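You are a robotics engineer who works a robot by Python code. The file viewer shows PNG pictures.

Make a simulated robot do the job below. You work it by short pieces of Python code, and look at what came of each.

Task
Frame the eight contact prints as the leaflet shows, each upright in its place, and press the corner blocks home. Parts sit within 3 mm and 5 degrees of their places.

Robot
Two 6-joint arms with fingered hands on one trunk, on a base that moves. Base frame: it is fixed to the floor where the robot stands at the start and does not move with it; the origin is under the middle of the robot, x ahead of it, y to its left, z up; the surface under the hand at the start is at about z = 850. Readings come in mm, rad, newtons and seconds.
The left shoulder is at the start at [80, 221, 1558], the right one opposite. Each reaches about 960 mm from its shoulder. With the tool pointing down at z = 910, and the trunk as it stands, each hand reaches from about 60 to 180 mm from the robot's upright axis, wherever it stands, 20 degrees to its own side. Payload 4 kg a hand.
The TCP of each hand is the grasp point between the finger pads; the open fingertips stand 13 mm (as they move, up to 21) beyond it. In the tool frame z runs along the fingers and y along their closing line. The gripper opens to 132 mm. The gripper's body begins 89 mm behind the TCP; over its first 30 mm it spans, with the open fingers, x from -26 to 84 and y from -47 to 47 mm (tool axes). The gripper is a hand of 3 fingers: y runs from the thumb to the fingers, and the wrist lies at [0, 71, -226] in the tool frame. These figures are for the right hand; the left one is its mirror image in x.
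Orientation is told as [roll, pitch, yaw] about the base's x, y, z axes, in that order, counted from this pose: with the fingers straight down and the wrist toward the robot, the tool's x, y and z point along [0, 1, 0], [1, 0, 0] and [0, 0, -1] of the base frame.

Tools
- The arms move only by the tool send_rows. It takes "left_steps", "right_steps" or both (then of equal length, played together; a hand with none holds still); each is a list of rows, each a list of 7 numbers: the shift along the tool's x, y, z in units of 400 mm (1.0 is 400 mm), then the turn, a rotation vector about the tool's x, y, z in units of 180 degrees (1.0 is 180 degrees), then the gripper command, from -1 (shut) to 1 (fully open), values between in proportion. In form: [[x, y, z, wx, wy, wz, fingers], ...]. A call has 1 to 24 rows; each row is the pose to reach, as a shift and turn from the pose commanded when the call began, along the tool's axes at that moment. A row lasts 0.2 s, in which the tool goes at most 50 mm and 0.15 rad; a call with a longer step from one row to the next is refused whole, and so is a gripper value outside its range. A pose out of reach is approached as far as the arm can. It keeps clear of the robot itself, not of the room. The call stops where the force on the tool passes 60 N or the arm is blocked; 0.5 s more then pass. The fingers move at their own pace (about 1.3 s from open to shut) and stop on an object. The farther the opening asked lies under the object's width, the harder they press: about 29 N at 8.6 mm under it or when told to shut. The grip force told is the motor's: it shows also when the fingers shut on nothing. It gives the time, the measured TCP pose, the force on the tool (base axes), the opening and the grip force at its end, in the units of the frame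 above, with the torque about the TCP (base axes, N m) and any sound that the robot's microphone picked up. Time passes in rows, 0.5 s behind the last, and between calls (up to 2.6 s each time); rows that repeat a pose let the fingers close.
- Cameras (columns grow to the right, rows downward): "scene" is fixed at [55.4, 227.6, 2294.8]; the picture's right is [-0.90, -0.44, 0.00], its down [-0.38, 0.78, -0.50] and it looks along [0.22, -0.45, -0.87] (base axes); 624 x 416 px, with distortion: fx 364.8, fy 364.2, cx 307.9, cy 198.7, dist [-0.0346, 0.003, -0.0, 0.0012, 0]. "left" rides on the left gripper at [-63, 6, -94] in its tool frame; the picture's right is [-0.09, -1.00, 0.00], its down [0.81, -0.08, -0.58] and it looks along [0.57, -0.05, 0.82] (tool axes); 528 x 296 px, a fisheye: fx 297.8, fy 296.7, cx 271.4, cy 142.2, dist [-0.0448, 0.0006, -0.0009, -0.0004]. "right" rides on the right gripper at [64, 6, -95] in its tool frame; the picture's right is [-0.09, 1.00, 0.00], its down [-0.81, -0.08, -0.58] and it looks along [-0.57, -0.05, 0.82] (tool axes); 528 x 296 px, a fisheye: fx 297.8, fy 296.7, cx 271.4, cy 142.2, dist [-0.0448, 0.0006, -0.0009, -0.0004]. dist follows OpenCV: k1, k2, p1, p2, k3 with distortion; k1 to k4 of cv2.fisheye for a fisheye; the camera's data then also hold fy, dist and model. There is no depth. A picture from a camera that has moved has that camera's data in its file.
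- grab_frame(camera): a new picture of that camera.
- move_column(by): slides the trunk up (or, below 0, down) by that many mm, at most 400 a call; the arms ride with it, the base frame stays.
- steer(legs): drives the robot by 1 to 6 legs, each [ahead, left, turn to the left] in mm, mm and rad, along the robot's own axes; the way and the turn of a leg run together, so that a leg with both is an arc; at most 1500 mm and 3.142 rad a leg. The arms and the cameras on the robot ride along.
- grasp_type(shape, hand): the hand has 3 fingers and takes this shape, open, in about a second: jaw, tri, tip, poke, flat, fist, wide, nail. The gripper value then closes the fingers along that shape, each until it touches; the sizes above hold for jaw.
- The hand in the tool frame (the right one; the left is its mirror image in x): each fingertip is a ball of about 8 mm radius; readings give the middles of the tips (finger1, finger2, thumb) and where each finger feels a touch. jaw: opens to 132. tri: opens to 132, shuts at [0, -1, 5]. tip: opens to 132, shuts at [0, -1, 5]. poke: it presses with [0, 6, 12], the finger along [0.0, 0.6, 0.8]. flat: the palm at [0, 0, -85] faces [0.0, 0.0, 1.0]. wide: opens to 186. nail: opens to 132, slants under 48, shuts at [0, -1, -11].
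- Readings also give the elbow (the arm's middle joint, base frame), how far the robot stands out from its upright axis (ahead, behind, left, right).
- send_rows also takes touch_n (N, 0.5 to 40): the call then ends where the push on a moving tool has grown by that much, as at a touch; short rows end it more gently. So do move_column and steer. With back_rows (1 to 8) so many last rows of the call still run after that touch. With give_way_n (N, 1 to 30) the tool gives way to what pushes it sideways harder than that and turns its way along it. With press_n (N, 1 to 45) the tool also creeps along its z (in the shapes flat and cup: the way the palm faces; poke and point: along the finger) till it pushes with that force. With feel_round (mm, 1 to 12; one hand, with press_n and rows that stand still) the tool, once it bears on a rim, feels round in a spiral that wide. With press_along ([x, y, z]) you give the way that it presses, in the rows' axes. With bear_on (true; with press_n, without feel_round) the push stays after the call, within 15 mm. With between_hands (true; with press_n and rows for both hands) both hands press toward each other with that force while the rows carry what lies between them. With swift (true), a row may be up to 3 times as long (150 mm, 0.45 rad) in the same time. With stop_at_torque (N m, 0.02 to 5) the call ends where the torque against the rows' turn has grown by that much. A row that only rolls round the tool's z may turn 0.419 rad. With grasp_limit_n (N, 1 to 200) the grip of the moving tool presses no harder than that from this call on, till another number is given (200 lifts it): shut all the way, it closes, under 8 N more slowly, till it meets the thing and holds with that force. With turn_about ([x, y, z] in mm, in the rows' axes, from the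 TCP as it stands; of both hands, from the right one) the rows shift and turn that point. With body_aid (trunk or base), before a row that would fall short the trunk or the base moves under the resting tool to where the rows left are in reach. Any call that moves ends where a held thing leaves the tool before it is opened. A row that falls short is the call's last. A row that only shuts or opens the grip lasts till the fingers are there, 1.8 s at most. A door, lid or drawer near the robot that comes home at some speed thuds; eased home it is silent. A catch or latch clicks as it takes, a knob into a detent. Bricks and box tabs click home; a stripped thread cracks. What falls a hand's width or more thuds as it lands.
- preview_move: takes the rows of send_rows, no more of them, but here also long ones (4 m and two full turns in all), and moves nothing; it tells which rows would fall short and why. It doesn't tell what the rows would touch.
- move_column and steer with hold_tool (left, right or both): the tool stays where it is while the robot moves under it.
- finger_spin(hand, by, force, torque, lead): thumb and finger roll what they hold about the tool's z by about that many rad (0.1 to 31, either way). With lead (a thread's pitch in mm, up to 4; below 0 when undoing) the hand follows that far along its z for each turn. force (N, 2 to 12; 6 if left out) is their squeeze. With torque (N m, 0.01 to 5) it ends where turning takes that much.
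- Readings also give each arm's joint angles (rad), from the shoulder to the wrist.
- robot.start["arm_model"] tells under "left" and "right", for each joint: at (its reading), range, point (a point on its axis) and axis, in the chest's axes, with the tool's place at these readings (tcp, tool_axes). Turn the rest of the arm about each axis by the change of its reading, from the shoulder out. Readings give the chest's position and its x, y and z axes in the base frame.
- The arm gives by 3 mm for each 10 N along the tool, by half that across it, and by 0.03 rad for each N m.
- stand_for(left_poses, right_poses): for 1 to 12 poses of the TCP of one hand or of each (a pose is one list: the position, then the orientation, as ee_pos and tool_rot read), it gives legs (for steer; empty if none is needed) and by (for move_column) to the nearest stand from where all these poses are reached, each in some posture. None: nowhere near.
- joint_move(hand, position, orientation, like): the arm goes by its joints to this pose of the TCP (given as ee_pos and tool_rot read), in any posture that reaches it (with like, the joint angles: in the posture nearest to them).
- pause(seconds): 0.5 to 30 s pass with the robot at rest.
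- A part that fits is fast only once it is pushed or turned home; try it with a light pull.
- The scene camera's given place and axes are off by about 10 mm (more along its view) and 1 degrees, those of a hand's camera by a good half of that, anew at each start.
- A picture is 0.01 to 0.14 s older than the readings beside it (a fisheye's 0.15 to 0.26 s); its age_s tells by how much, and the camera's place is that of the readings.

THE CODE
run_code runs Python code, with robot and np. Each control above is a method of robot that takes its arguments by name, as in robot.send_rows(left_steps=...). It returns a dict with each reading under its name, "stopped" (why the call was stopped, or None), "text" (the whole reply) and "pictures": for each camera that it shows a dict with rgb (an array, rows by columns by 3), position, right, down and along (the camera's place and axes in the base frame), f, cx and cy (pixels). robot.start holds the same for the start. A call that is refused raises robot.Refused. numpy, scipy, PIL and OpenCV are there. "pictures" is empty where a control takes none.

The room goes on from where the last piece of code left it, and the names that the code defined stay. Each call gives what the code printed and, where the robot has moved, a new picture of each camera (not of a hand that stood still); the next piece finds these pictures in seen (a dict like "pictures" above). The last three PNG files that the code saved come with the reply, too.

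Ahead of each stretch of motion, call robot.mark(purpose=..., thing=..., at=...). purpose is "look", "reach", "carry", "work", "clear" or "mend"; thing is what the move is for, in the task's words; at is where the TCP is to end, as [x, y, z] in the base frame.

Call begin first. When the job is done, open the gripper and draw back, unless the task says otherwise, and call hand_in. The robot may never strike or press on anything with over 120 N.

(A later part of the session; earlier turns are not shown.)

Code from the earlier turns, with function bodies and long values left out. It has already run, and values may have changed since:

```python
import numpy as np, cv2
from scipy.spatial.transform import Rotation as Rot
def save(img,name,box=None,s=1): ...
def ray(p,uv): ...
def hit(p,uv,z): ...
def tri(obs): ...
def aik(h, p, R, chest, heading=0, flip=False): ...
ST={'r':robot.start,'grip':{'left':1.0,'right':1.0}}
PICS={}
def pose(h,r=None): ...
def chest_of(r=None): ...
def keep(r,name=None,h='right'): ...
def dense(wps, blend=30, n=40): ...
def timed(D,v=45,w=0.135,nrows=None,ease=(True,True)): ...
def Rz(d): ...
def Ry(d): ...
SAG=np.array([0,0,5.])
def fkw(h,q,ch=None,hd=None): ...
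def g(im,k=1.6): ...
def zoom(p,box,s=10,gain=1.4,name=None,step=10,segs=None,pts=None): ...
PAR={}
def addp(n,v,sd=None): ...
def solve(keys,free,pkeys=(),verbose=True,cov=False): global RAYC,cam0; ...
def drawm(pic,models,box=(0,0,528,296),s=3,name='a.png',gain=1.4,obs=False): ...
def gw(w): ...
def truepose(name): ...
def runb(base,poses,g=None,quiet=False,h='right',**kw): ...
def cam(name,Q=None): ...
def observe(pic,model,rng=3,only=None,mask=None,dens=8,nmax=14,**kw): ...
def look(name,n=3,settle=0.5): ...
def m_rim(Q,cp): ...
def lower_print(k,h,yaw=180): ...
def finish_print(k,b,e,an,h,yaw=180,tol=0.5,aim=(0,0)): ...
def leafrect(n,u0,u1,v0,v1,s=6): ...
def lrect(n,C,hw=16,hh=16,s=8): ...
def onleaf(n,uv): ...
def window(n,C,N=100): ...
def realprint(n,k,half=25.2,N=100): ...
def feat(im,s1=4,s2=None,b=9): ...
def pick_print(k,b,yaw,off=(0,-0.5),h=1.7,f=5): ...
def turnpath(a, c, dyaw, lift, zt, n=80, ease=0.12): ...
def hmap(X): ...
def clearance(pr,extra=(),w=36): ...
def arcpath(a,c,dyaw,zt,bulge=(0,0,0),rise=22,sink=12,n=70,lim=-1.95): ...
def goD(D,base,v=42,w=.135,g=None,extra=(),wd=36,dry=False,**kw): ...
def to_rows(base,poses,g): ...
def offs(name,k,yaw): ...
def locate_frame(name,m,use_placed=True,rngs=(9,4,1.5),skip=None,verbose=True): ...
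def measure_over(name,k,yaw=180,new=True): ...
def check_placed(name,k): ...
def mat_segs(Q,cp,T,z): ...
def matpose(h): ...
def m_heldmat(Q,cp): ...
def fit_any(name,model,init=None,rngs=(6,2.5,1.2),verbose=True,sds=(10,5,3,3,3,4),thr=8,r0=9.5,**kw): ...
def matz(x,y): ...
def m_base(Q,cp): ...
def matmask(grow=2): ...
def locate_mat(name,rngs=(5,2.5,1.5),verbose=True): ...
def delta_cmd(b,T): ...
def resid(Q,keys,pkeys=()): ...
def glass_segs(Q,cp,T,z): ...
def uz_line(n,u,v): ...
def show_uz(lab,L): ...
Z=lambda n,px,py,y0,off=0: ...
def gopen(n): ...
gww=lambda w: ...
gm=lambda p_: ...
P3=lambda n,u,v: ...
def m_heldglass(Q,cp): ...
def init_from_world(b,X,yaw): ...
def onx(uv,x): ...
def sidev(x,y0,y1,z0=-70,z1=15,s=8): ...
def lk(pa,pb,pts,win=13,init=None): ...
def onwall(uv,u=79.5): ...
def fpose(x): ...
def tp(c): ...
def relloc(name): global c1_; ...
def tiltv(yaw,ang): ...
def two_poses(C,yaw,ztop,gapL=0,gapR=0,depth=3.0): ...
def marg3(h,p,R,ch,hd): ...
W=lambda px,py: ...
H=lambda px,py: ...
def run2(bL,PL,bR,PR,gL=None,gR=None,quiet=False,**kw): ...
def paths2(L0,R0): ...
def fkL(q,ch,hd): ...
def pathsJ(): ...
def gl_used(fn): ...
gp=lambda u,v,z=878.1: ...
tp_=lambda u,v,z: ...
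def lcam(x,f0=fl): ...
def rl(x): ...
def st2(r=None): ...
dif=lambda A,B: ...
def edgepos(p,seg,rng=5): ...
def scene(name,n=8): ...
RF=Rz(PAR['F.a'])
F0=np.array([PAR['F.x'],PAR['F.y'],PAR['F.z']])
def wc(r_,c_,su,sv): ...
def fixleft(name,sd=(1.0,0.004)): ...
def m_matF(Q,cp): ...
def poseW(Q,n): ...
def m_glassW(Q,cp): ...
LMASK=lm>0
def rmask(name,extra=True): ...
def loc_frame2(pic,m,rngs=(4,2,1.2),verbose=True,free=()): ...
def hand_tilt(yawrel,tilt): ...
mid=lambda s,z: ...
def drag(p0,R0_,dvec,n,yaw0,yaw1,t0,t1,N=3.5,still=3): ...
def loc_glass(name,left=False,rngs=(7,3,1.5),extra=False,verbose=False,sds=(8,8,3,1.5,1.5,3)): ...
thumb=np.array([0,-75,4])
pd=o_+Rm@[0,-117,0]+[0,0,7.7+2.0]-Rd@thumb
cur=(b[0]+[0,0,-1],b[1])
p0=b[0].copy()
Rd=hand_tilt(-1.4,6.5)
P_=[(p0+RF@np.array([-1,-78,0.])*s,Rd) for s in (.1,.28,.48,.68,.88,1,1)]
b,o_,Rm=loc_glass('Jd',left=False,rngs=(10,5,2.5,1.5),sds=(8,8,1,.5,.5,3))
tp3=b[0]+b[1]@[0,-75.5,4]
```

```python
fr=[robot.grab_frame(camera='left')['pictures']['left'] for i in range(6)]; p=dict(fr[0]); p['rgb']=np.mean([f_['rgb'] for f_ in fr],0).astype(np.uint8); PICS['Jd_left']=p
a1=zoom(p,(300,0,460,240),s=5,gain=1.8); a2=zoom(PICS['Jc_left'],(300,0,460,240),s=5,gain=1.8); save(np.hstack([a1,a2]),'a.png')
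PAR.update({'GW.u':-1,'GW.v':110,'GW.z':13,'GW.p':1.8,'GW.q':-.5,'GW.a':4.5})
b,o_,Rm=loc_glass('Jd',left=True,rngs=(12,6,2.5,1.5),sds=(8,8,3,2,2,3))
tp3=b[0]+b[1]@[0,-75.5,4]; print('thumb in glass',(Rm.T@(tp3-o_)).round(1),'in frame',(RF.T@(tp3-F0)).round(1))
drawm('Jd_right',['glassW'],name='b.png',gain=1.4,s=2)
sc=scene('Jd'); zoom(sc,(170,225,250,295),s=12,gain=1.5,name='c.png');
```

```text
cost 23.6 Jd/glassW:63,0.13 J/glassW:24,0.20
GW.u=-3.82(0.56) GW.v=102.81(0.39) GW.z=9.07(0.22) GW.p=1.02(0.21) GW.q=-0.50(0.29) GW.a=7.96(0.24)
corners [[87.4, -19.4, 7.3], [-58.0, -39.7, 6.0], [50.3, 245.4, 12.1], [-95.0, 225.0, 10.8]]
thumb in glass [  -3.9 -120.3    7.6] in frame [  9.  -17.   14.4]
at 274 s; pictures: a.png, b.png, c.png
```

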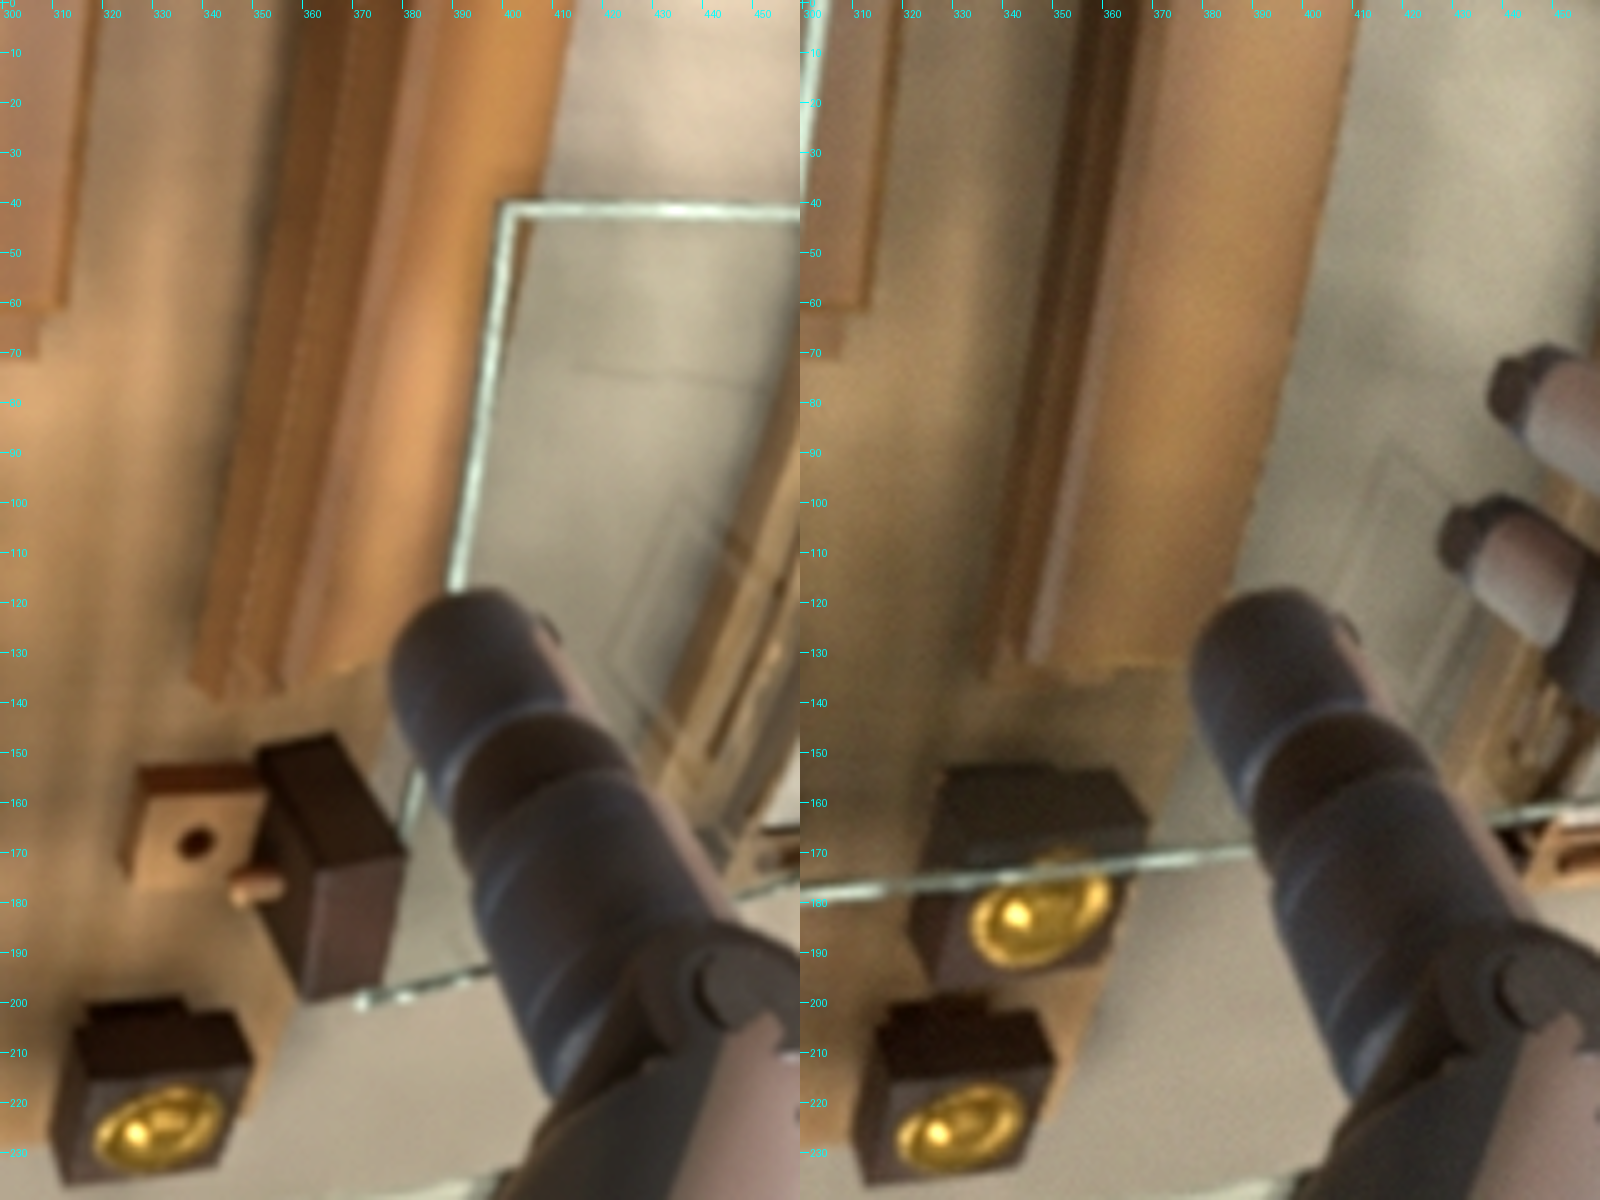

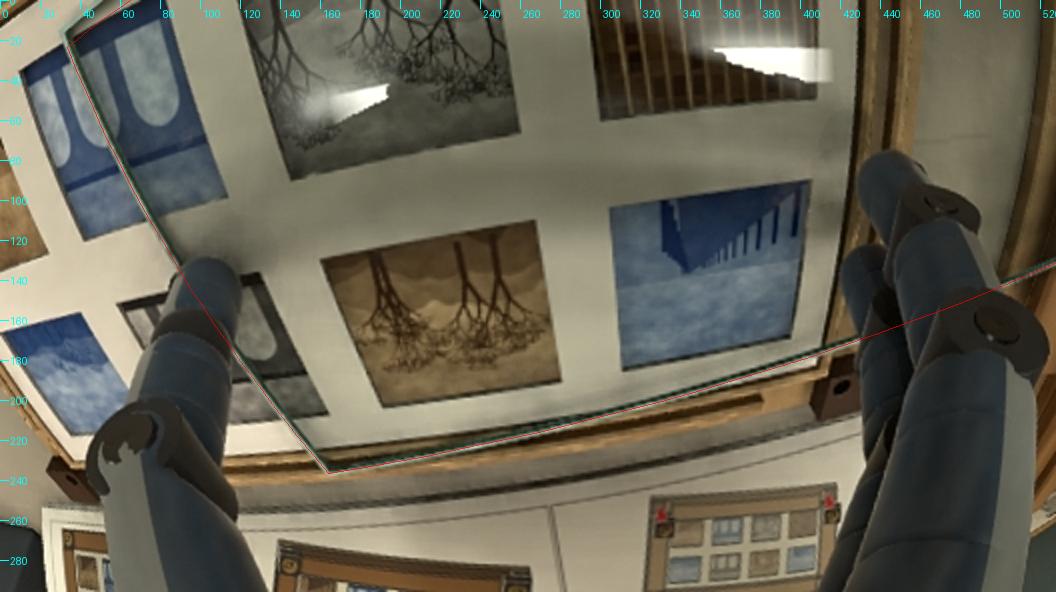

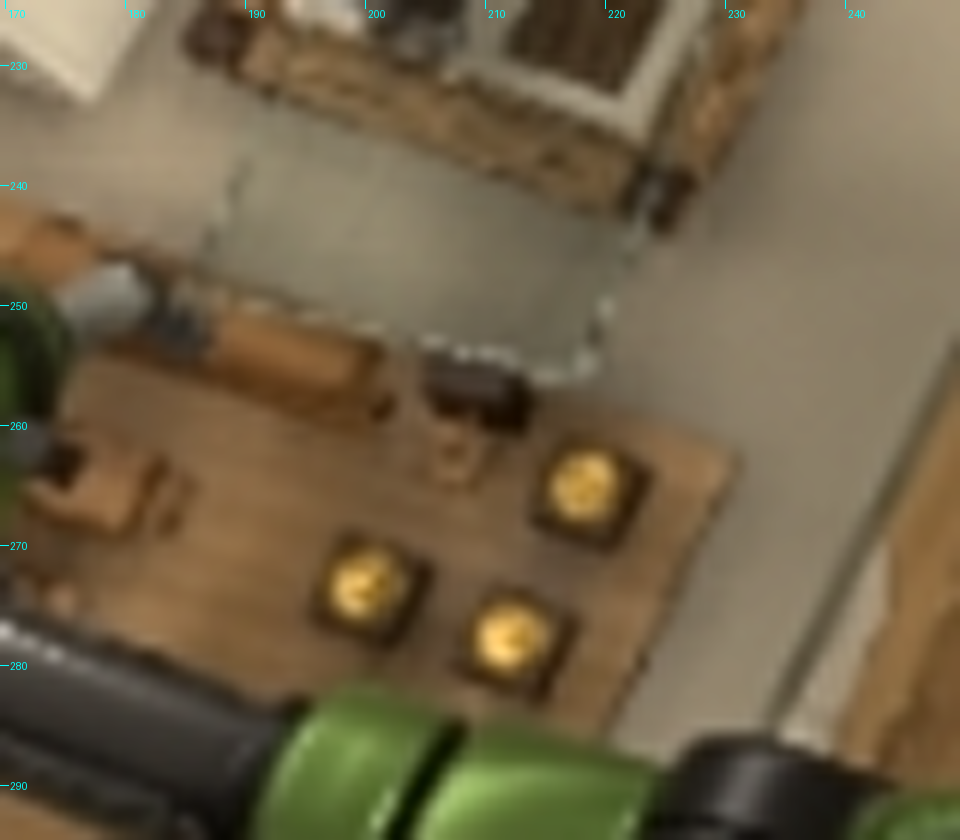

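```python
cl=cam('Jd_left'); cr=cam('Jd_right')
print([round(PAR['Jd_left.'+k],3) for k in ('tx','ty','tz')],[round(PAR['Ja_left.'+k],3) for k in ('tx','ty','tz')])
def fz(c,uv,z): return (RF.T@(hit(c,np.array(uv,float),865+z)-F0)).round(1)
for z in (9,12,15,18,21):
    A_,B_=fz(cl,(401.3,41.2),z),fz(cl,(371.8,200.3),z); print('trailing',z,A_,B_,np.linalg.norm(A_-B_).round(1))
for z in (7,9,11):
    A_,B_=fz(cr,(164.3,236.3),z),fz(cr,(31.3,15),z); print('leading',z,A_,B_,np.linalg.norm(A_-B_).round(1))
print('tray right edge',fz(cl,(377,135),-2),fz(cl,(357,205),-2),fz(cl,(349,222),-2))
print('stand',fz(cl,(327,158),5),fz(cl,(352,157.5),5),fz(cl,(326,177),5),'hole',fz(cl,(338.5,168),5))
print('block top face corners',[fz(cl,uv,28).tolist() for uv in ((363,173),(380.5,170),(375.5,197),(360,200))])
print('block far face bottom',[fz(cl,uv,-2).tolist() for uv in ((351,149),(366,146.5))])
c2=cam('Jc_left')
print('S1 before: lip top',fz(c2,(369,10),17),fz(c2,(347,130),17),'right top',fz(c2,(410,10),15),fz(c2,(386,115),15),'foot',fz(c2,(355,10),-2),fz(c2,(337,130),-2))
print('S1 now: lip top',fz(cl,(381,10),24),fz(cl,(357,133),24),'right top',fz(cl,(413,10),14),fz(cl,(400,75),14),'foot',fz(cl,(358,10),3),fz(cl,(338,135),3))
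print(RF.T@(cl['position']-F0))
```

```text
[np.float64(1.36), np.float64(-1.785), np.float64(0.573)] [np.float64(2.627), np.float64(-2.244), np.float64(0.736)]
trailing 9 [ 37.8 241.2   9. ] [-110.5  220.8    9. ] 149.7
trailing 12 [ 38.5 243.2  12. ] [-107.1  223.2   12. ] 147.0
trailing 15 [ 39.3 245.2  15. ] [-103.6  225.6   15. ] 144.2
trailing 18 [ 40.  247.3  18. ] [-100.2  228.1   18. ] 141.5
trailing 21 [ 40.7 249.3  21. ] [-96.7 230.5  21. ] 138.7
leading 7 [ 86.7 -18.8   7. ] [-61.7 -38.    7. ] 149.6
leading 9 [ 84.2 -17.4   9. ] [-61.6 -36.3   9. ] 147.0
leading 11 [ 81.8 -16.   11. ] [-61.4 -34.6  11. ] 144.4
tray right edge [-44.4 232.6  -2. ] [-128.   227.1   -2. ] [-154.5  228.4   -2. ]
stand [-60.7 275.1   5. ] [-61.1 253.7   5. ] [-80.7 271.8   5. ] hole [-71.5 262.9   5. ]
block top face corners [[-57.2, 254.1, 28.0], [-55.3, 239.7, 28.0], [-85.1, 233.8, 28.0], [-86.8, 247.7, 28.0]]
block far face bottom [[-57.9, 252.8, -2.0], [-55.8, 239.6, -2.0]]
S1 before: lip top [ 58.  272.4  17. ] [-24.9 269.5  17. ] right top [ 63.2 242.8  15. ] [-13.4 240.6  15. ] foot [ 53.8 272.5  -2. ] [-37.6 267.8  -2. ]
S1 now: lip top [ 58.  269.2  24. ] [-24.5 266.4  24. ] right top [ 61.2 240.7  14. ] [ 15.4 239.   14. ] foot [ 52.7 273.5   3. ] [-40.6 269.7   3. ]
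[ 77.07 351.76 172.1 ]
at 274 s; pictures: none, as the robot has not moved
```

```python
ch,hd=chest_of(); LS=pose('left'); LOFF=np.array([1.5,-1.0,2.4])
for uu,lean in ((85,0),(85,10),(75,10),(75,15)):
    RL=Rz(4.4)@Ry(-lean)@Rz(-4.4)@hand_tilt(0,8); pth=F0+RF@[uu,256,17+9.0]; pL=pth-RL@[0,-61,3.2]-LOFF
    print(uu,lean,pL.round(),marg3('left',pL,RL,ch,hd),'fingers',[(pL+LOFF+RL@t).round() for t in ([12,61,5],[-12,61,5])],'wrist',(pL+RL@[0,71,-226]).round())
pr_,Rr_=pose('right'); print('right wrist',(pr_+Rr_@[0,71,-226]).round(),'right fingers',(pr_+Rr_@[0,74,5]).round(),ST['r']['right_elbow'])
```

```text
85 0 [822. -10. 900.] (-1, None) fingers [array([807.,  49., 906.]), array([831.,  51., 906.])] wrist [ 819.   29. 1134.]
85 10 [820. -10. 900.] (np.float64(0.66), array([-0.07,  0.74,  0.8 ,  0.55, -1.35,  1.56])) fingers [array([805.,  49., 904.]), array([828.,  50., 908.])] wrist [ 777.   25. 1130.]
75 10 [810. -11. 900.] (np.float64(0.63), array([-0.07,  0.7 ,  0.88,  0.55, -1.38,  1.58])) fingers [array([795.,  48., 904.]), array([818.,  50., 908.])] wrist [ 767.   24. 1130.]
75 15 [809. -11. 900.] (np.float64(0.66), array([-0.08,  0.62,  1.01,  0.54, -1.34,  1.56])) fingers [array([794.,  48., 903.]), array([817.,  50., 909.])] wrist [ 746.   23. 1126.]
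right wrist [ 767. -226. 1121.] right fingers [ 767. -202.  891.] [438.1, -323.4, 1174.8]
at 274 s; pictures: none, as the robot has not moved
```

```python
RL=Rz(4.4)@Ry(-10)@Rz(-4.4)@hand_tilt(0,8); pth=F0+RF@[80,256,17+9.0]; pL=pth-RL@[0,-61,3.2]-LOFF+[0,0,1]
robot.mark(purpose='mend',thing='rail',at=[float(v) for v in pL])
D=dense([LS,(pL+[-12,2,30],Rot.from_rotvec(Rot.from_matrix(RL@LS[1].T).as_rotvec()*.8).as_matrix()@LS[1]),(pL+[0,0,12],RL)],15); P_=timed(D,v=30,w=.1)
print([marg3('left',*p,ch,hd)[0] for p in P_],[round(float((p[0]+p[1]@[0,61,5])[2])) for p in P_],[round(float((p[0]+p[1]@[0,-61,4])[2])) for p in P_])
r=runb(LS,P_,h='left'); ST['cmdL']=P_[-1]
keep(robot.pause(seconds=.5)); st2()
PICS['Je_left']=robot.grab_frame(camera='left')['pictures']['left']; fixleft('Je_left')
for k in ('tx','ty','tz','rx','ry','rz'): PAR['Je_left.'+k]=PAR['Jd_left.'+k]
pl,Rl=pose('left'); th=pl+LOFF+Rl@[0,-61,3.2]; print('thumb',(RF.T@(th-F0)).round(1))
zoom(cam('Je_left'),(0,0,528,296),s=3,gain=1.5,name='a.png',pts=[th,np.r_[th[:2],884]]);
```

```text
[np.float64(0.35), np.float64(0.39), np.float64(0.45), np.float64(0.52), np.float64(0.58), np.float64(0.61)] [918, 921, 927, 928, 921, 917] [933, 930, 926, 919, 907, 901]
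t 276.8 stop: None | pos [816.2, -9.1, 910.1] rpy [-10.1  -7.9  95.7] F [0.8, -0.4, 0.7] T [0.01, -0.01, -0.02] w 104.9 gf 0.0
    right_touch: [-, -, [0.7, -75.8, 10.6]]
    left joints allow a turn about the tool's z of: [0.524, -1.222]
t 277.4 None L [816.1, -9.0, 909.9] [0.08, -0.11, -0.03] None 
   R [770.3, -276.6, 889.9] [0.22, -0.71, 7.43] [None, None, [0.2, -75.9, 11.2]] [84.1, -182.3, 0.039] None
thumb [ 80.7 257.7  35.8]
at 277 s; pictures: scene, left, a.png
```

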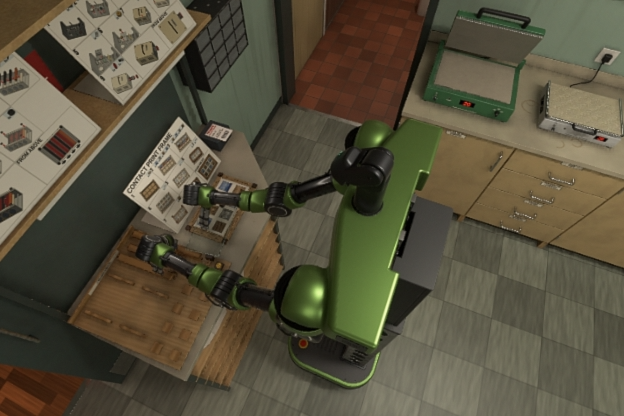

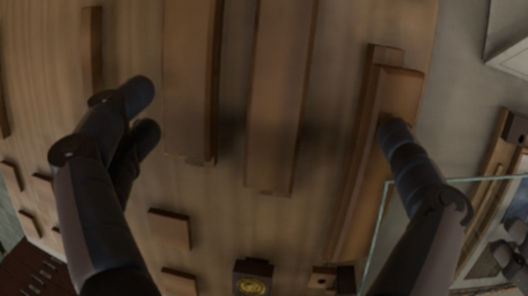

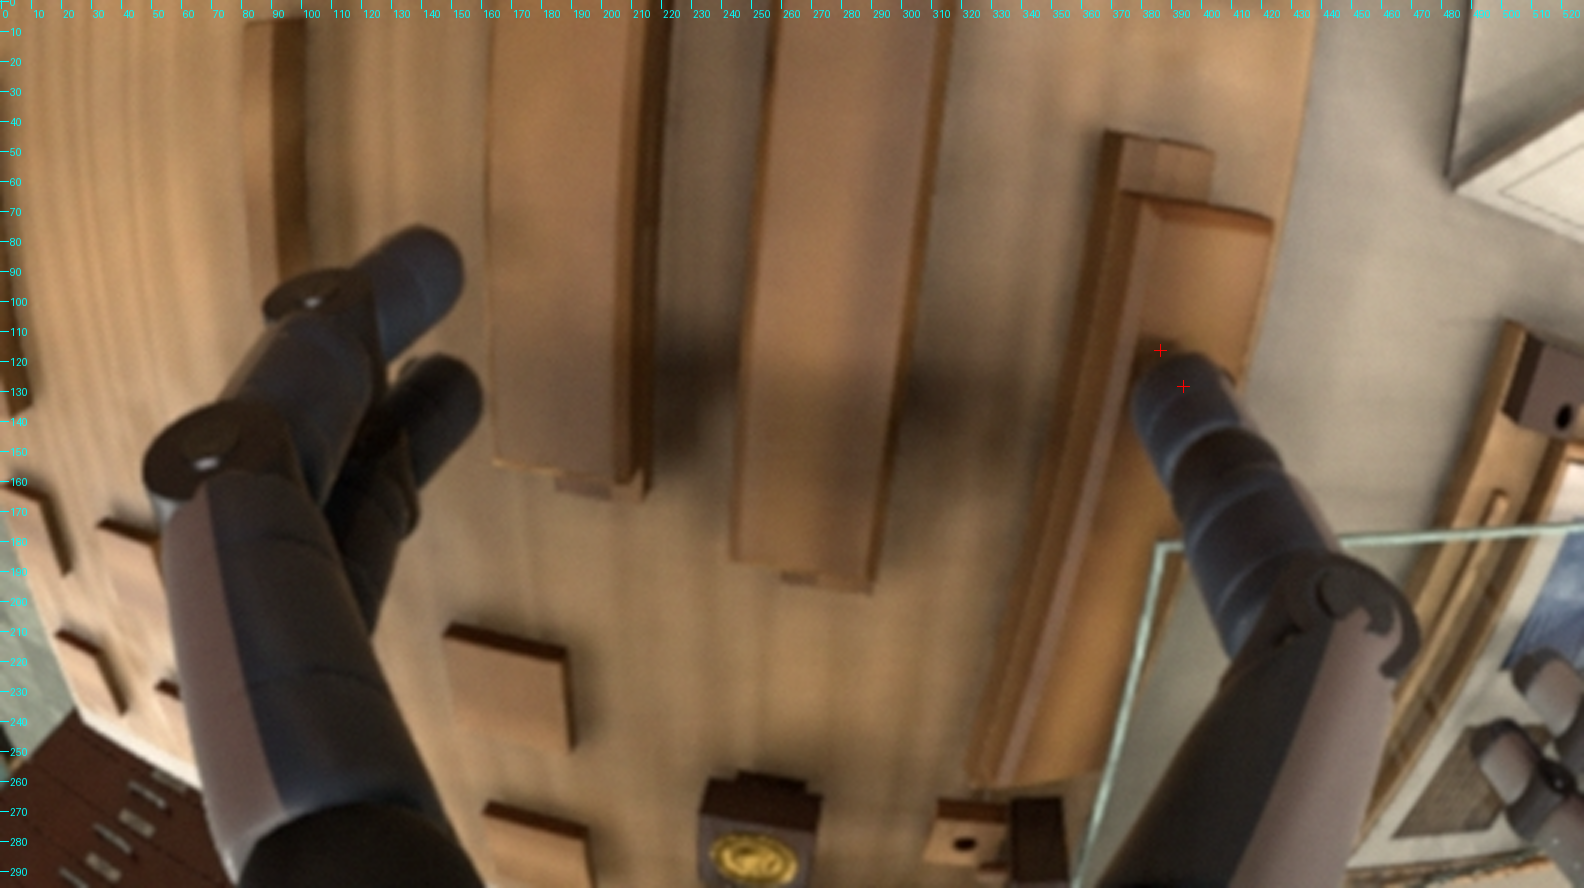

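```python
ce=cam('Je_left'); cl=cam('Jd_left'); Cf=lambda c:RF.T@(c['position']-F0)
def lines2(lab,L):
    A=[];B=[]
    for c,uv in L:
        d=RF.T@ray(c,np.array(uv,float)); p=Cf(c); k=np.tan(np.radians(2.0))
        dv=d[1]-k*d[0]; pv=p[1]-k*(p[0]-80); n=np.array([d[2],-dv]); n/=np.linalg.norm(n); A.append(n); B.append(n@[pv,p[2]])
    print(lab,np.linalg.lstsq(np.array(A),np.array(B),rcond=None)[0].round(1))
cr=cam('Jc_right')
E=lambda x,y:(ce,(x/3-1/3,y/3-1/3))
print('end corners at assumed heights')
for nm,uv,zs in (('lip top',(1145,203),(20,24,28)),('right top',(1272,219),(12,15,18)),('tenon left',(1122,133),(7,12,16)),('tenon right',(1213,151),(4,6,8)),('foot left',(1107,131),(-2,4,8))):
    print(nm,[fz(ce,np.array(uv)/3-1/3,z).tolist() for z in zs])
print('glass corner',tri([(cl,np.array([401.3,41.2])),(ce,np.array([1160,545])/3-1/3)]))
X_=tri([(cl,np.array([401.3,41.2])),(ce,np.array([1160,545])/3-1/3)])[0]; print(RF.T@(X_-F0))
X_=tri([(cl,np.array([356.5,137.5])),(ce,np.array([1000,786])/3-1/3)]); print('lip near corner',RF.T@(X_[0]-F0),X_[1])
X_=tri([(cl,np.array([338.5,168])),(ce,np.array([965,844])/3-1/3)]); print('stand hole',RF.T@(X_[0]-F0),X_[1])
```

```text
end corners at assumed heights
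lip top [[106.0, 266.7, 20.0], [106.5, 267.7, 24.0], [107.1, 268.8, 28.0]]
right top [[107.5, 239.8, 12.0], [107.9, 241.1, 15.0], [108.2, 242.3, 18.0]]
tenon left [[116.1, 270.0, 7.0], [116.4, 271.1, 12.0], [116.6, 271.9, 16.0]]
tenon right [[116.6, 251.3, 4.0], [116.7, 252.0, 6.0], [116.8, 252.6, 8.0]]
foot left [[115.3, 270.9, -2.0], [115.7, 272.1, 4.0], [115.9, 272.9, 8.0]]
glass corner (array([783.46, -86.21, 878.77]), [array([0.1, 0.1]), array([-0.1, -0.1])])
[ 38.89 244.32  13.79]
lip near corner [-34.29 260.8   15.65] [array([0.2, 0.2]), array([-0.1, -0.2])]
stand hole [-74.99 260.61   2.1 ] [array([0.6, 0.8]), array([-0.4, -0.8])]
at 277 s; pictures: none, as the robot has not moved
```

```python
a=ST['cmdL']; pa=[float(v) for v in a[1].T@[0,0,-1]]
robot.mark(purpose='mend',thing='rail',at=[float(v) for v in a[0]+[0,0,-10]])
r=runb(a,[(a[0]+RF@[0,-1,-z],a[1]) for z in (3,6)],h='left',touch_n=1.5)
r=runb(a,[a]*6,h='left',press_n=3,press_along=pa,bear_on=True); st2()
PICS['Jf_left']=robot.grab_frame(camera='left')['pictures']['left']
save(g(PICS['Jf_left']['rgb'],1.5),'a.png',s=3)
```

```text
t 278.2 stop: None | pos [814.4, -8.8, 905.2] rpy [-10.1  -7.9  95.7] F [-0.5, -0.4, 0.2] T [0.02, -0.02, -0.01] w 104.9 gf 0.1
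    right_touch: [-, -, [-0.2, -75.7, 10.6]]
    left joints allow a turn about the tool's z of: [0.524, -1.222]
t 279.6 stop: None | pos [814.7, -10.0, 900.6] rpy [-10.2  -7.6  95.7] F [0.1, 0.3, 3.0] T [-0.24, -0.01, -0.01] w 104.2 gf 0.0
    left_touch: [-, -, [5.9, -66.3, 12.4]]
    right_touch: [-, -, [-0.6, -75.4, 9.8]]
    left joints allow a turn about the tool's z of: [0.524, -1.222]
t 279.6 None L [814.7, -10.0, 900.6] [-0.26, -0.05, 1.39] [None, None, [5.9, -66.3, 12.4]] 
   R [770.6, -276.5, 889.9] [-0.11, -0.72, 7.5] [None, None, [-0.6, -75.4, 9.8]] [84.1, -182.3, 0.039] None
at 280 s; pictures: scene, left, a.png
```

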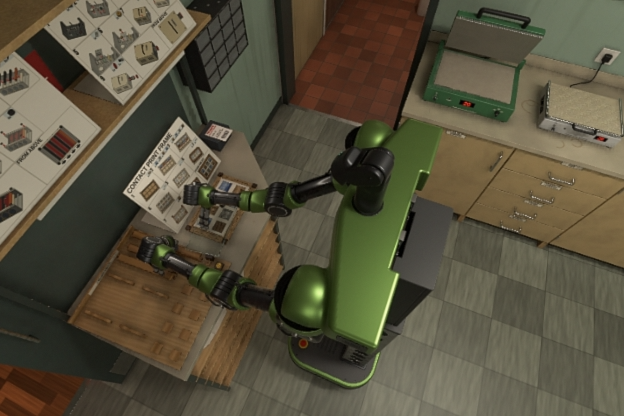

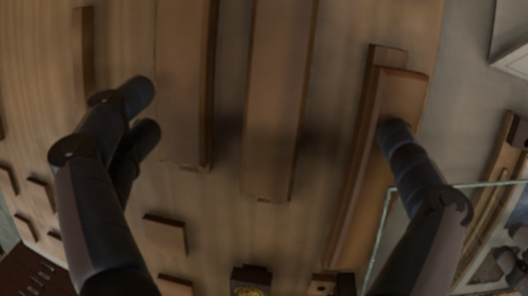

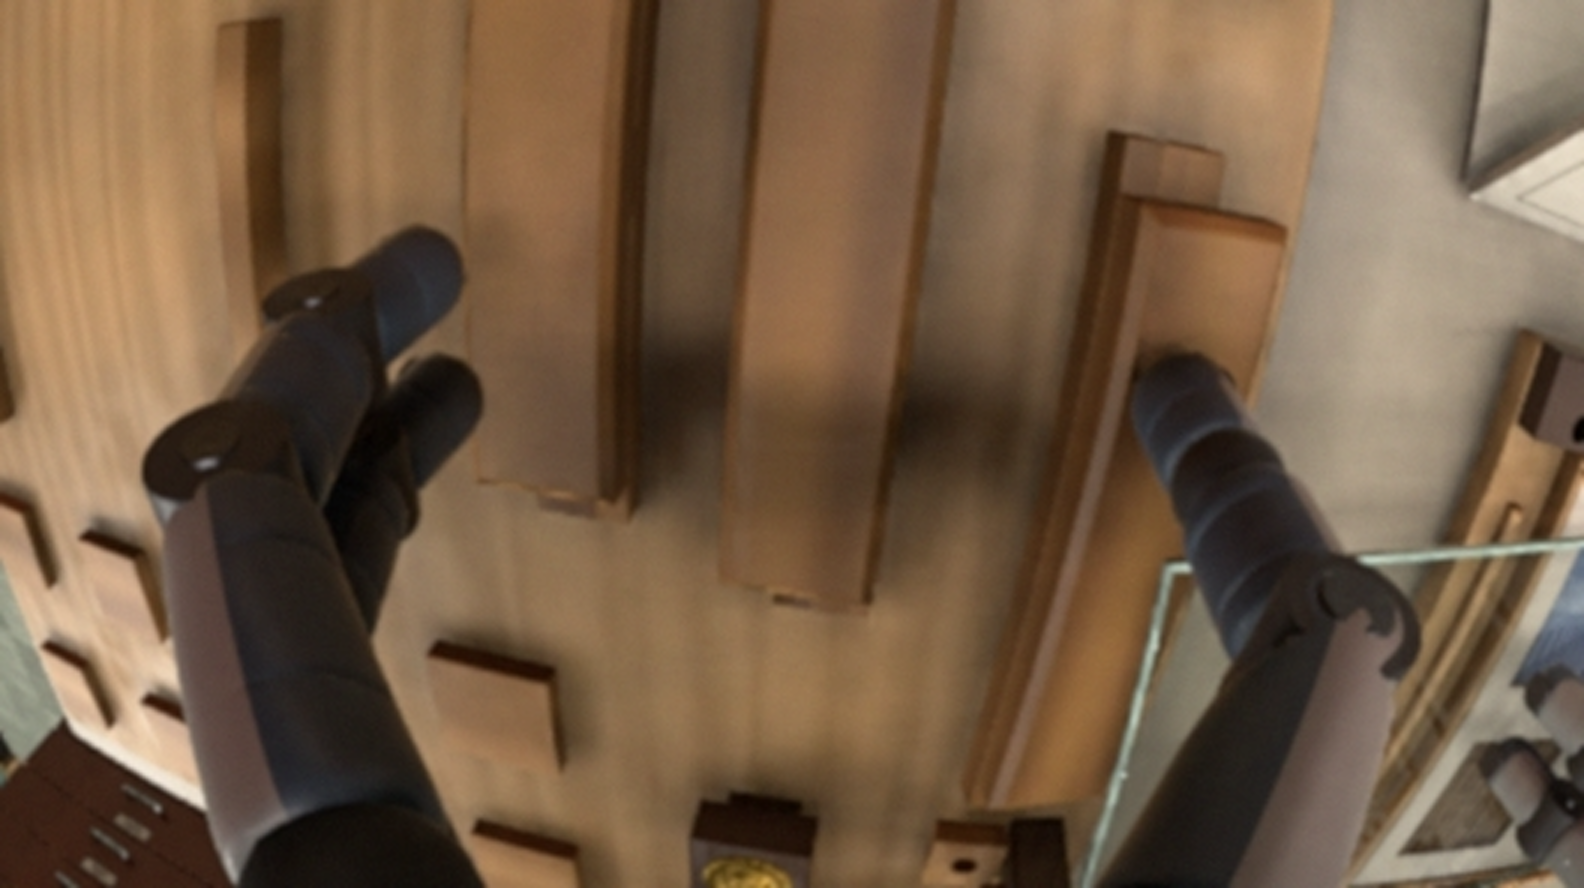

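```python
p0=pose('right')[0]; Rd=hand_tilt(-1.4,6.5)
robot.mark(purpose='mend',thing='glass',at=[float(v) for v in p0+RF@[0,-22,0]])
r=runb((p0,Rd),[(p0+RF@np.array([0,-22,0.])*s,Rd) for s in (.15,.4,.7,1,1)],press_n=4.5)
look('Jg'); PICS['Jg_left']=robot.grab_frame(camera='left')['pictures']['left']; st2()
PAR.update({'GW.u':-10,'GW.v':84,'GW.z':10,'GW.p':0.3,'GW.q':0,'GW.a':9})
b,o_,Rm=loc_glass('Jg',left=False,rngs=(12,6,2.5,1.5),sds=(8,8,1,.5,.5,3))
tp3=b[0]+b[1]@[0,-75.5,4]; print('thumb in glass',(Rm.T@(tp3-o_)).round(1),'in frame',(RF.T@(tp3-F0)).round(1))
drawm('Jg_right',['glassW','matF'],name='a.png',gain=1.4); save(g(PICS['Jg_left']['rgb'],1.5),'b.png',s=3)
```

```text
t 281.2 stop: None | pos [772.0, -297.6, 890.8] rpy [-0.2 -5.7 92.9] F [0.4, 1.7, 3.6] T [-0.26, -0.05, 0.03] w 130.3 gf 0.0
    left_touch: [-, -, [5.1, -66.9, 12.1]]
    right_touch: [-, -, [-0.1, -75.7, 11.3]]
    right joints allow a turn about the tool's z of: [0.524, -1.571]
t 281.8 None L [813.6, -9.7, 901.7] [-0.55, 0.4, 3.17] [None, None, [5.0, -67.1, 11.7]] 
   R [772.0, -297.6, 891.0] [-0.34, 1.67, 3.85] [None, None, [0.1, -77.0, 10.6]] [84.1, -182.3, 0.039] None
cost 8.0 Jg/glassW:61,0.13
GW.u=-6.89(0.82) GW.v=85.35(0.45) GW.z=11.68(0.30) GW.p=0.30(0.28) GW.q=0.21(0.39) GW.a=7.21(0.32)
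corners [[82.7, -38.1, 10.7], [-62.9, -56.5, 11.2], [49.2, 227.2, 12.1], [-96.5, 208.8, 12.6]]
thumb in glass [  -0.5 -124.2    4.5] in frame [  8.2 -37.9  15.5]
at 282 s; pictures: scene, right, a.png, b.png
```

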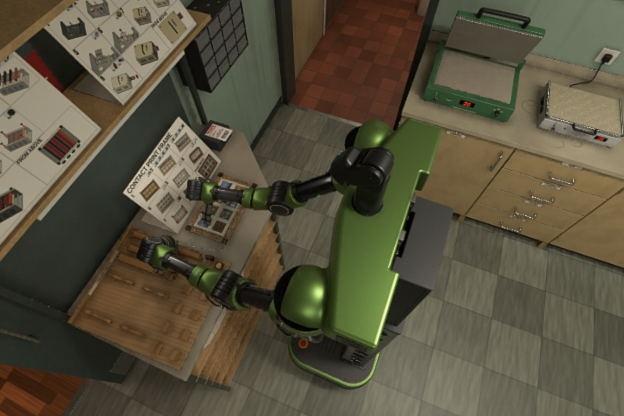

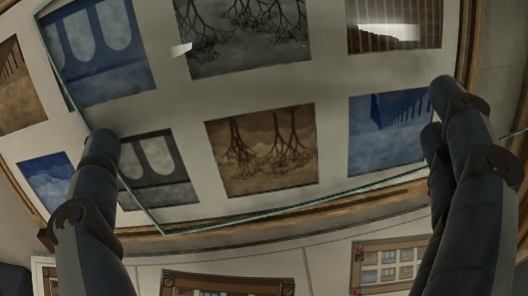

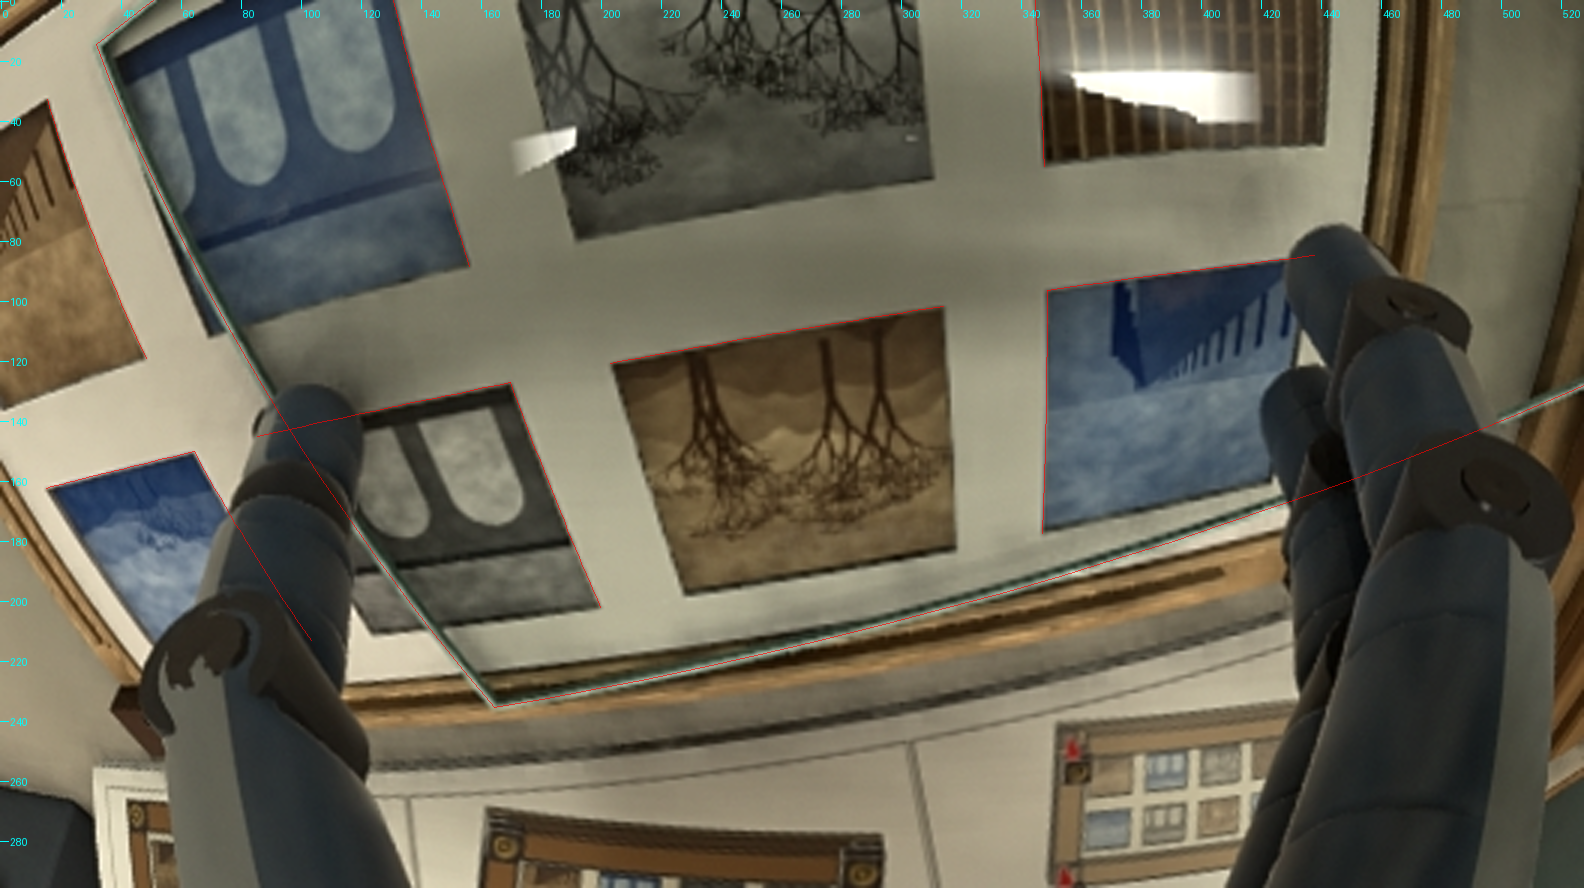

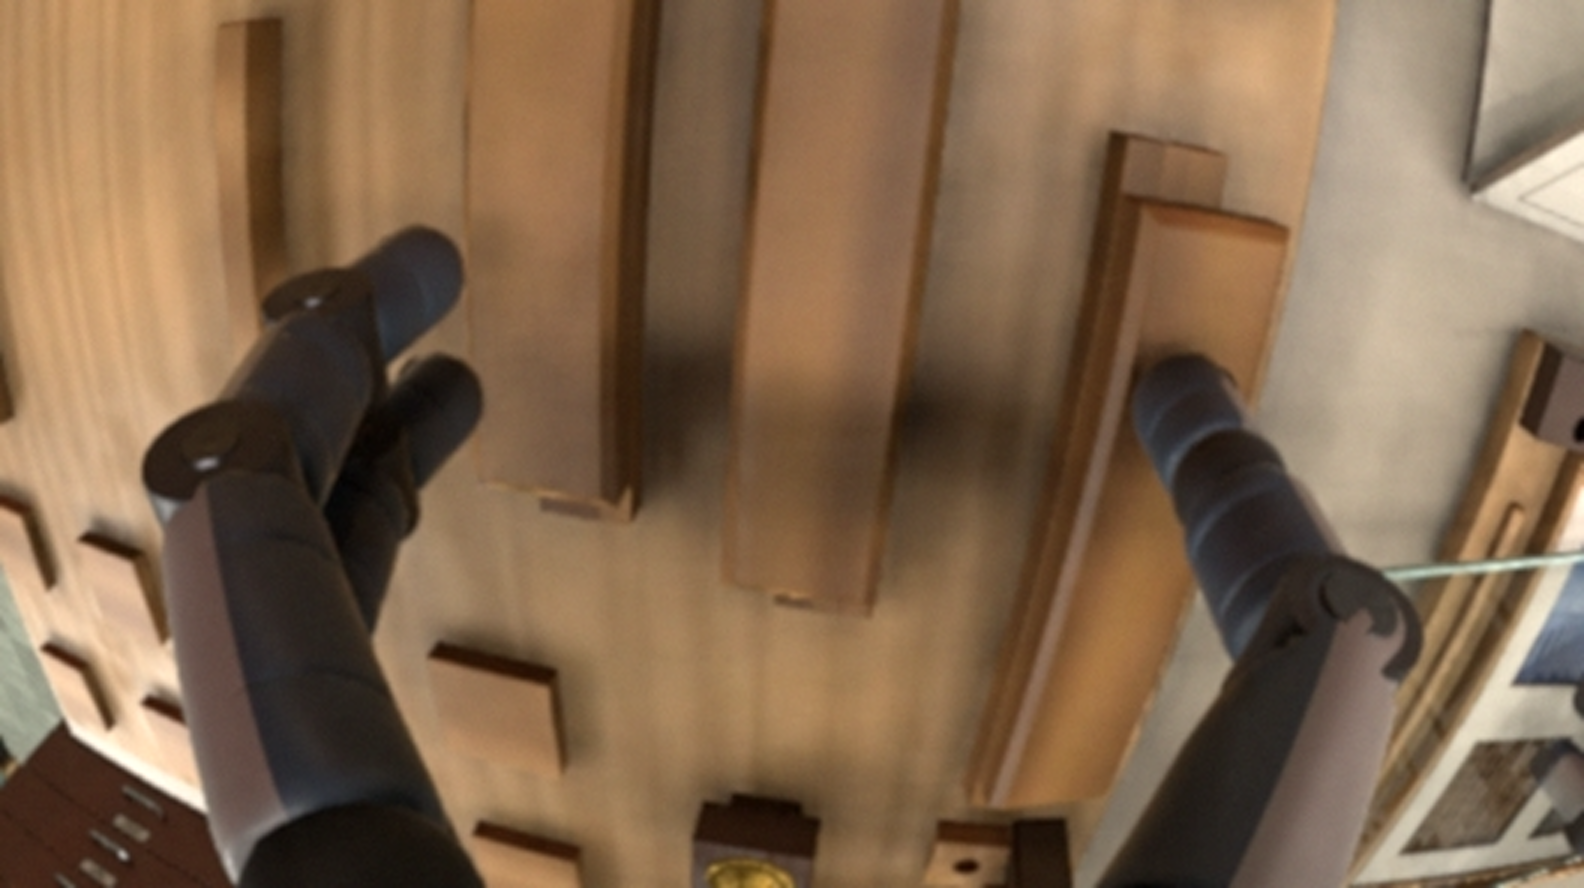

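```python
ch,hd=chest_of(); LS=pose('left'); LS=(LS[0]+[0,0,-1],LS[1])
Lup=(LS[0]+[0,8,35],LS[1]); qa=aik('left',Lup[0]+SAG,Lup[1],ch,hd); qb=qa+np.array([.42,.12,.22,-.1,.05,-.1])
DJ=[tuple(fkw('left',qa+(qb-qa)*s,ch,hd)[:2]) for s in np.linspace(0,1,30)]
DL=dense([LS,Lup,DJ[4]],15)+DJ[5:]; PL=timed(DL,v=44,w=.13); print(len(PL),PL[-1][0].round(),np.degrees(np.arccos(-PL[-1][1][2,2])).round(),[marg3('left',*p,ch,hd)[0] for p in PL])
ya=PAR['GW.a']; Rd=hand_tilt(ya,0.9); pd=o_+Rm@[0,-108,0]+[0,0,7.7+2.5]-Rd@[0,-75,4]; cur=(b[0]+[0,0,-1],hand_tilt(-1.4,6.5))
DR=dense([cur,(cur[0]+[0,0,9],cur[1]),(pd+[0,0,9],Rd),(pd,Rd)],5); PR=timed(DR,v=20,w=.06,nrows=len(PL))
print([round(float(min((p+R_@t)[2] for t in ([0,-75,4],[0,74,5]))-7.7-865),1) for p,R_ in PR])
```

```text
12 [ 858.  335. 1121.] 38.0 [np.float64(0.6), np.float64(0.55), np.float64(0.55), np.float64(0.56), np.float64(0.56), np.float64(0.57), np.float64(0.58), np.float64(0.58), np.float64(0.59), np.float64(0.59), np.float64(0.59), np.float64(0.6)]
[8.6, 13.6, 15.9, 17.0, 17.9, 18.9, 19.8, 20.8, 21.2, 19.3, 15.4, 13.6]
at 282 s; pictures: none, as the robot has not moved
```

```python
qb=qa+np.array([.52,-.12,.35,-.1,-.05,-.1])
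DJ=[tuple(fkw('left',qa+(qb-qa)*s,ch,hd)[:2]) for s in np.linspace(0,1,30)]
DL=dense([LS,Lup,DJ[4]],15)+DJ[5:]; PL=timed(DL,v=44,w=.13); print(len(PL),PL[-1][0].round(),[round(p[0][2]) for p in PL],min(marg3('left',*p,ch,hd)[0] for p in PL))
assert PL[-1][0][2]>950 and min(p[0][2] for p in PL[2:])>925
PR=timed(DR,v=20,w=.06,nrows=len(PL))
robot.mark(purpose='mend',thing='glass',at=[float(v) for v in pd])
r=run2(LS,PL,cur,PR,quiet=True); st2()
def drag_glass(hp,gl0,gl1,n,N=6,still=4,tilt=0.9):
    # move the hand rigidly with the pane from pose gl0 to gl1 (u,v,yaw in the frame)
    P_=[hp]*still
    for s in list(np.linspace(0,1,n+1)[1:])+[1]:
        gq=np.array(gl0)+(np.array(gl1)-np.array(gl0))*s; dR=Rz(gq[2]-gl0[2]); c0_=F0+RF@[gl0[0],gl0[1],0]; c1=F0+RF@[gq[0],gq[1],0]
        P_.append((c1+dR@(hp[0]-c0_),dR@hp[1]))
    r=runb(hp,P_,press_n=N); return r,P_[-1]
g0=(PAR['GW.u'],PAR['GW.v'],PAR['GW.a'])
r,hp=drag_glass((pd,Rd),g0,(0.5,25,0),7)
look('Jh'); st2()
PAR.update({'GW.u':0,'GW.v':30,'GW.z':10,'GW.p':0.3,'GW.q':0,'GW.a':0.5})
b,o_,Rm=loc_glass('Jh',rngs=(12,6,2.5,1.5),sds=(8,8,1,.5,.5,3))
drawm('Jh_right',['glassW','matF'],name='a.png',gain=1.4)
```

```text
12 [744. 357. 996.] [917, 938, 944, 950, 957, 963, 970, 977, 984, 990, 994, 996] 0.5
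t 285.5 None L [745.1, 357.6, 998.6] [-0.9, -0.1, -0.5] None 
   R [759.2, -282.9, 888.6] [-0.1, 0.2, 0.6] None [84.1, -182.3, 0.039] None
t 288.4 stop: None | pos [766.7, -341.2, 883.1] rpy [-0.3 -0.6 94.7] F [-0.6, 1.7, 6.3] T [0.07, 0.0, 0.06] w 131.8 gf 0.1
    right_touch: [[12.2, 74.7, 10.7], [-10.8, 75.0, 12.1], [0.9, -76.2, 11.0]]
    right joints allow a turn about the tool's z of: [0.698, -1.396]
t 288.9 None L [743.6, 357.0, 998.3] [0.14, -0.02, 0.1] None 
   R [766.7, -341.4, 883.1] [-0.19, 1.81, 5.44] [[11.5, 73.9, 11.3], [-10.9, 73.4, 12.1], [-1.4, -75.9, 10.7]] [84.1, -182.3, 0.039] None
cost 5.4 Jh/glassW:65,0.14
GW.u=-3.31(0.94) GW.v=27.66(0.51) GW.z=10.01(0.31) GW.p=0.44(0.30) GW.q=0.19(0.37) GW.a=1.69(0.38)
corners [[74.0, -103.8, 8.8], [-72.7, -108.1, 9.2], [66.1, 163.5, 10.8], [-80.6, 159.1, 11.3]]
at 289 s; pictures: scene, right, left, a.png
```

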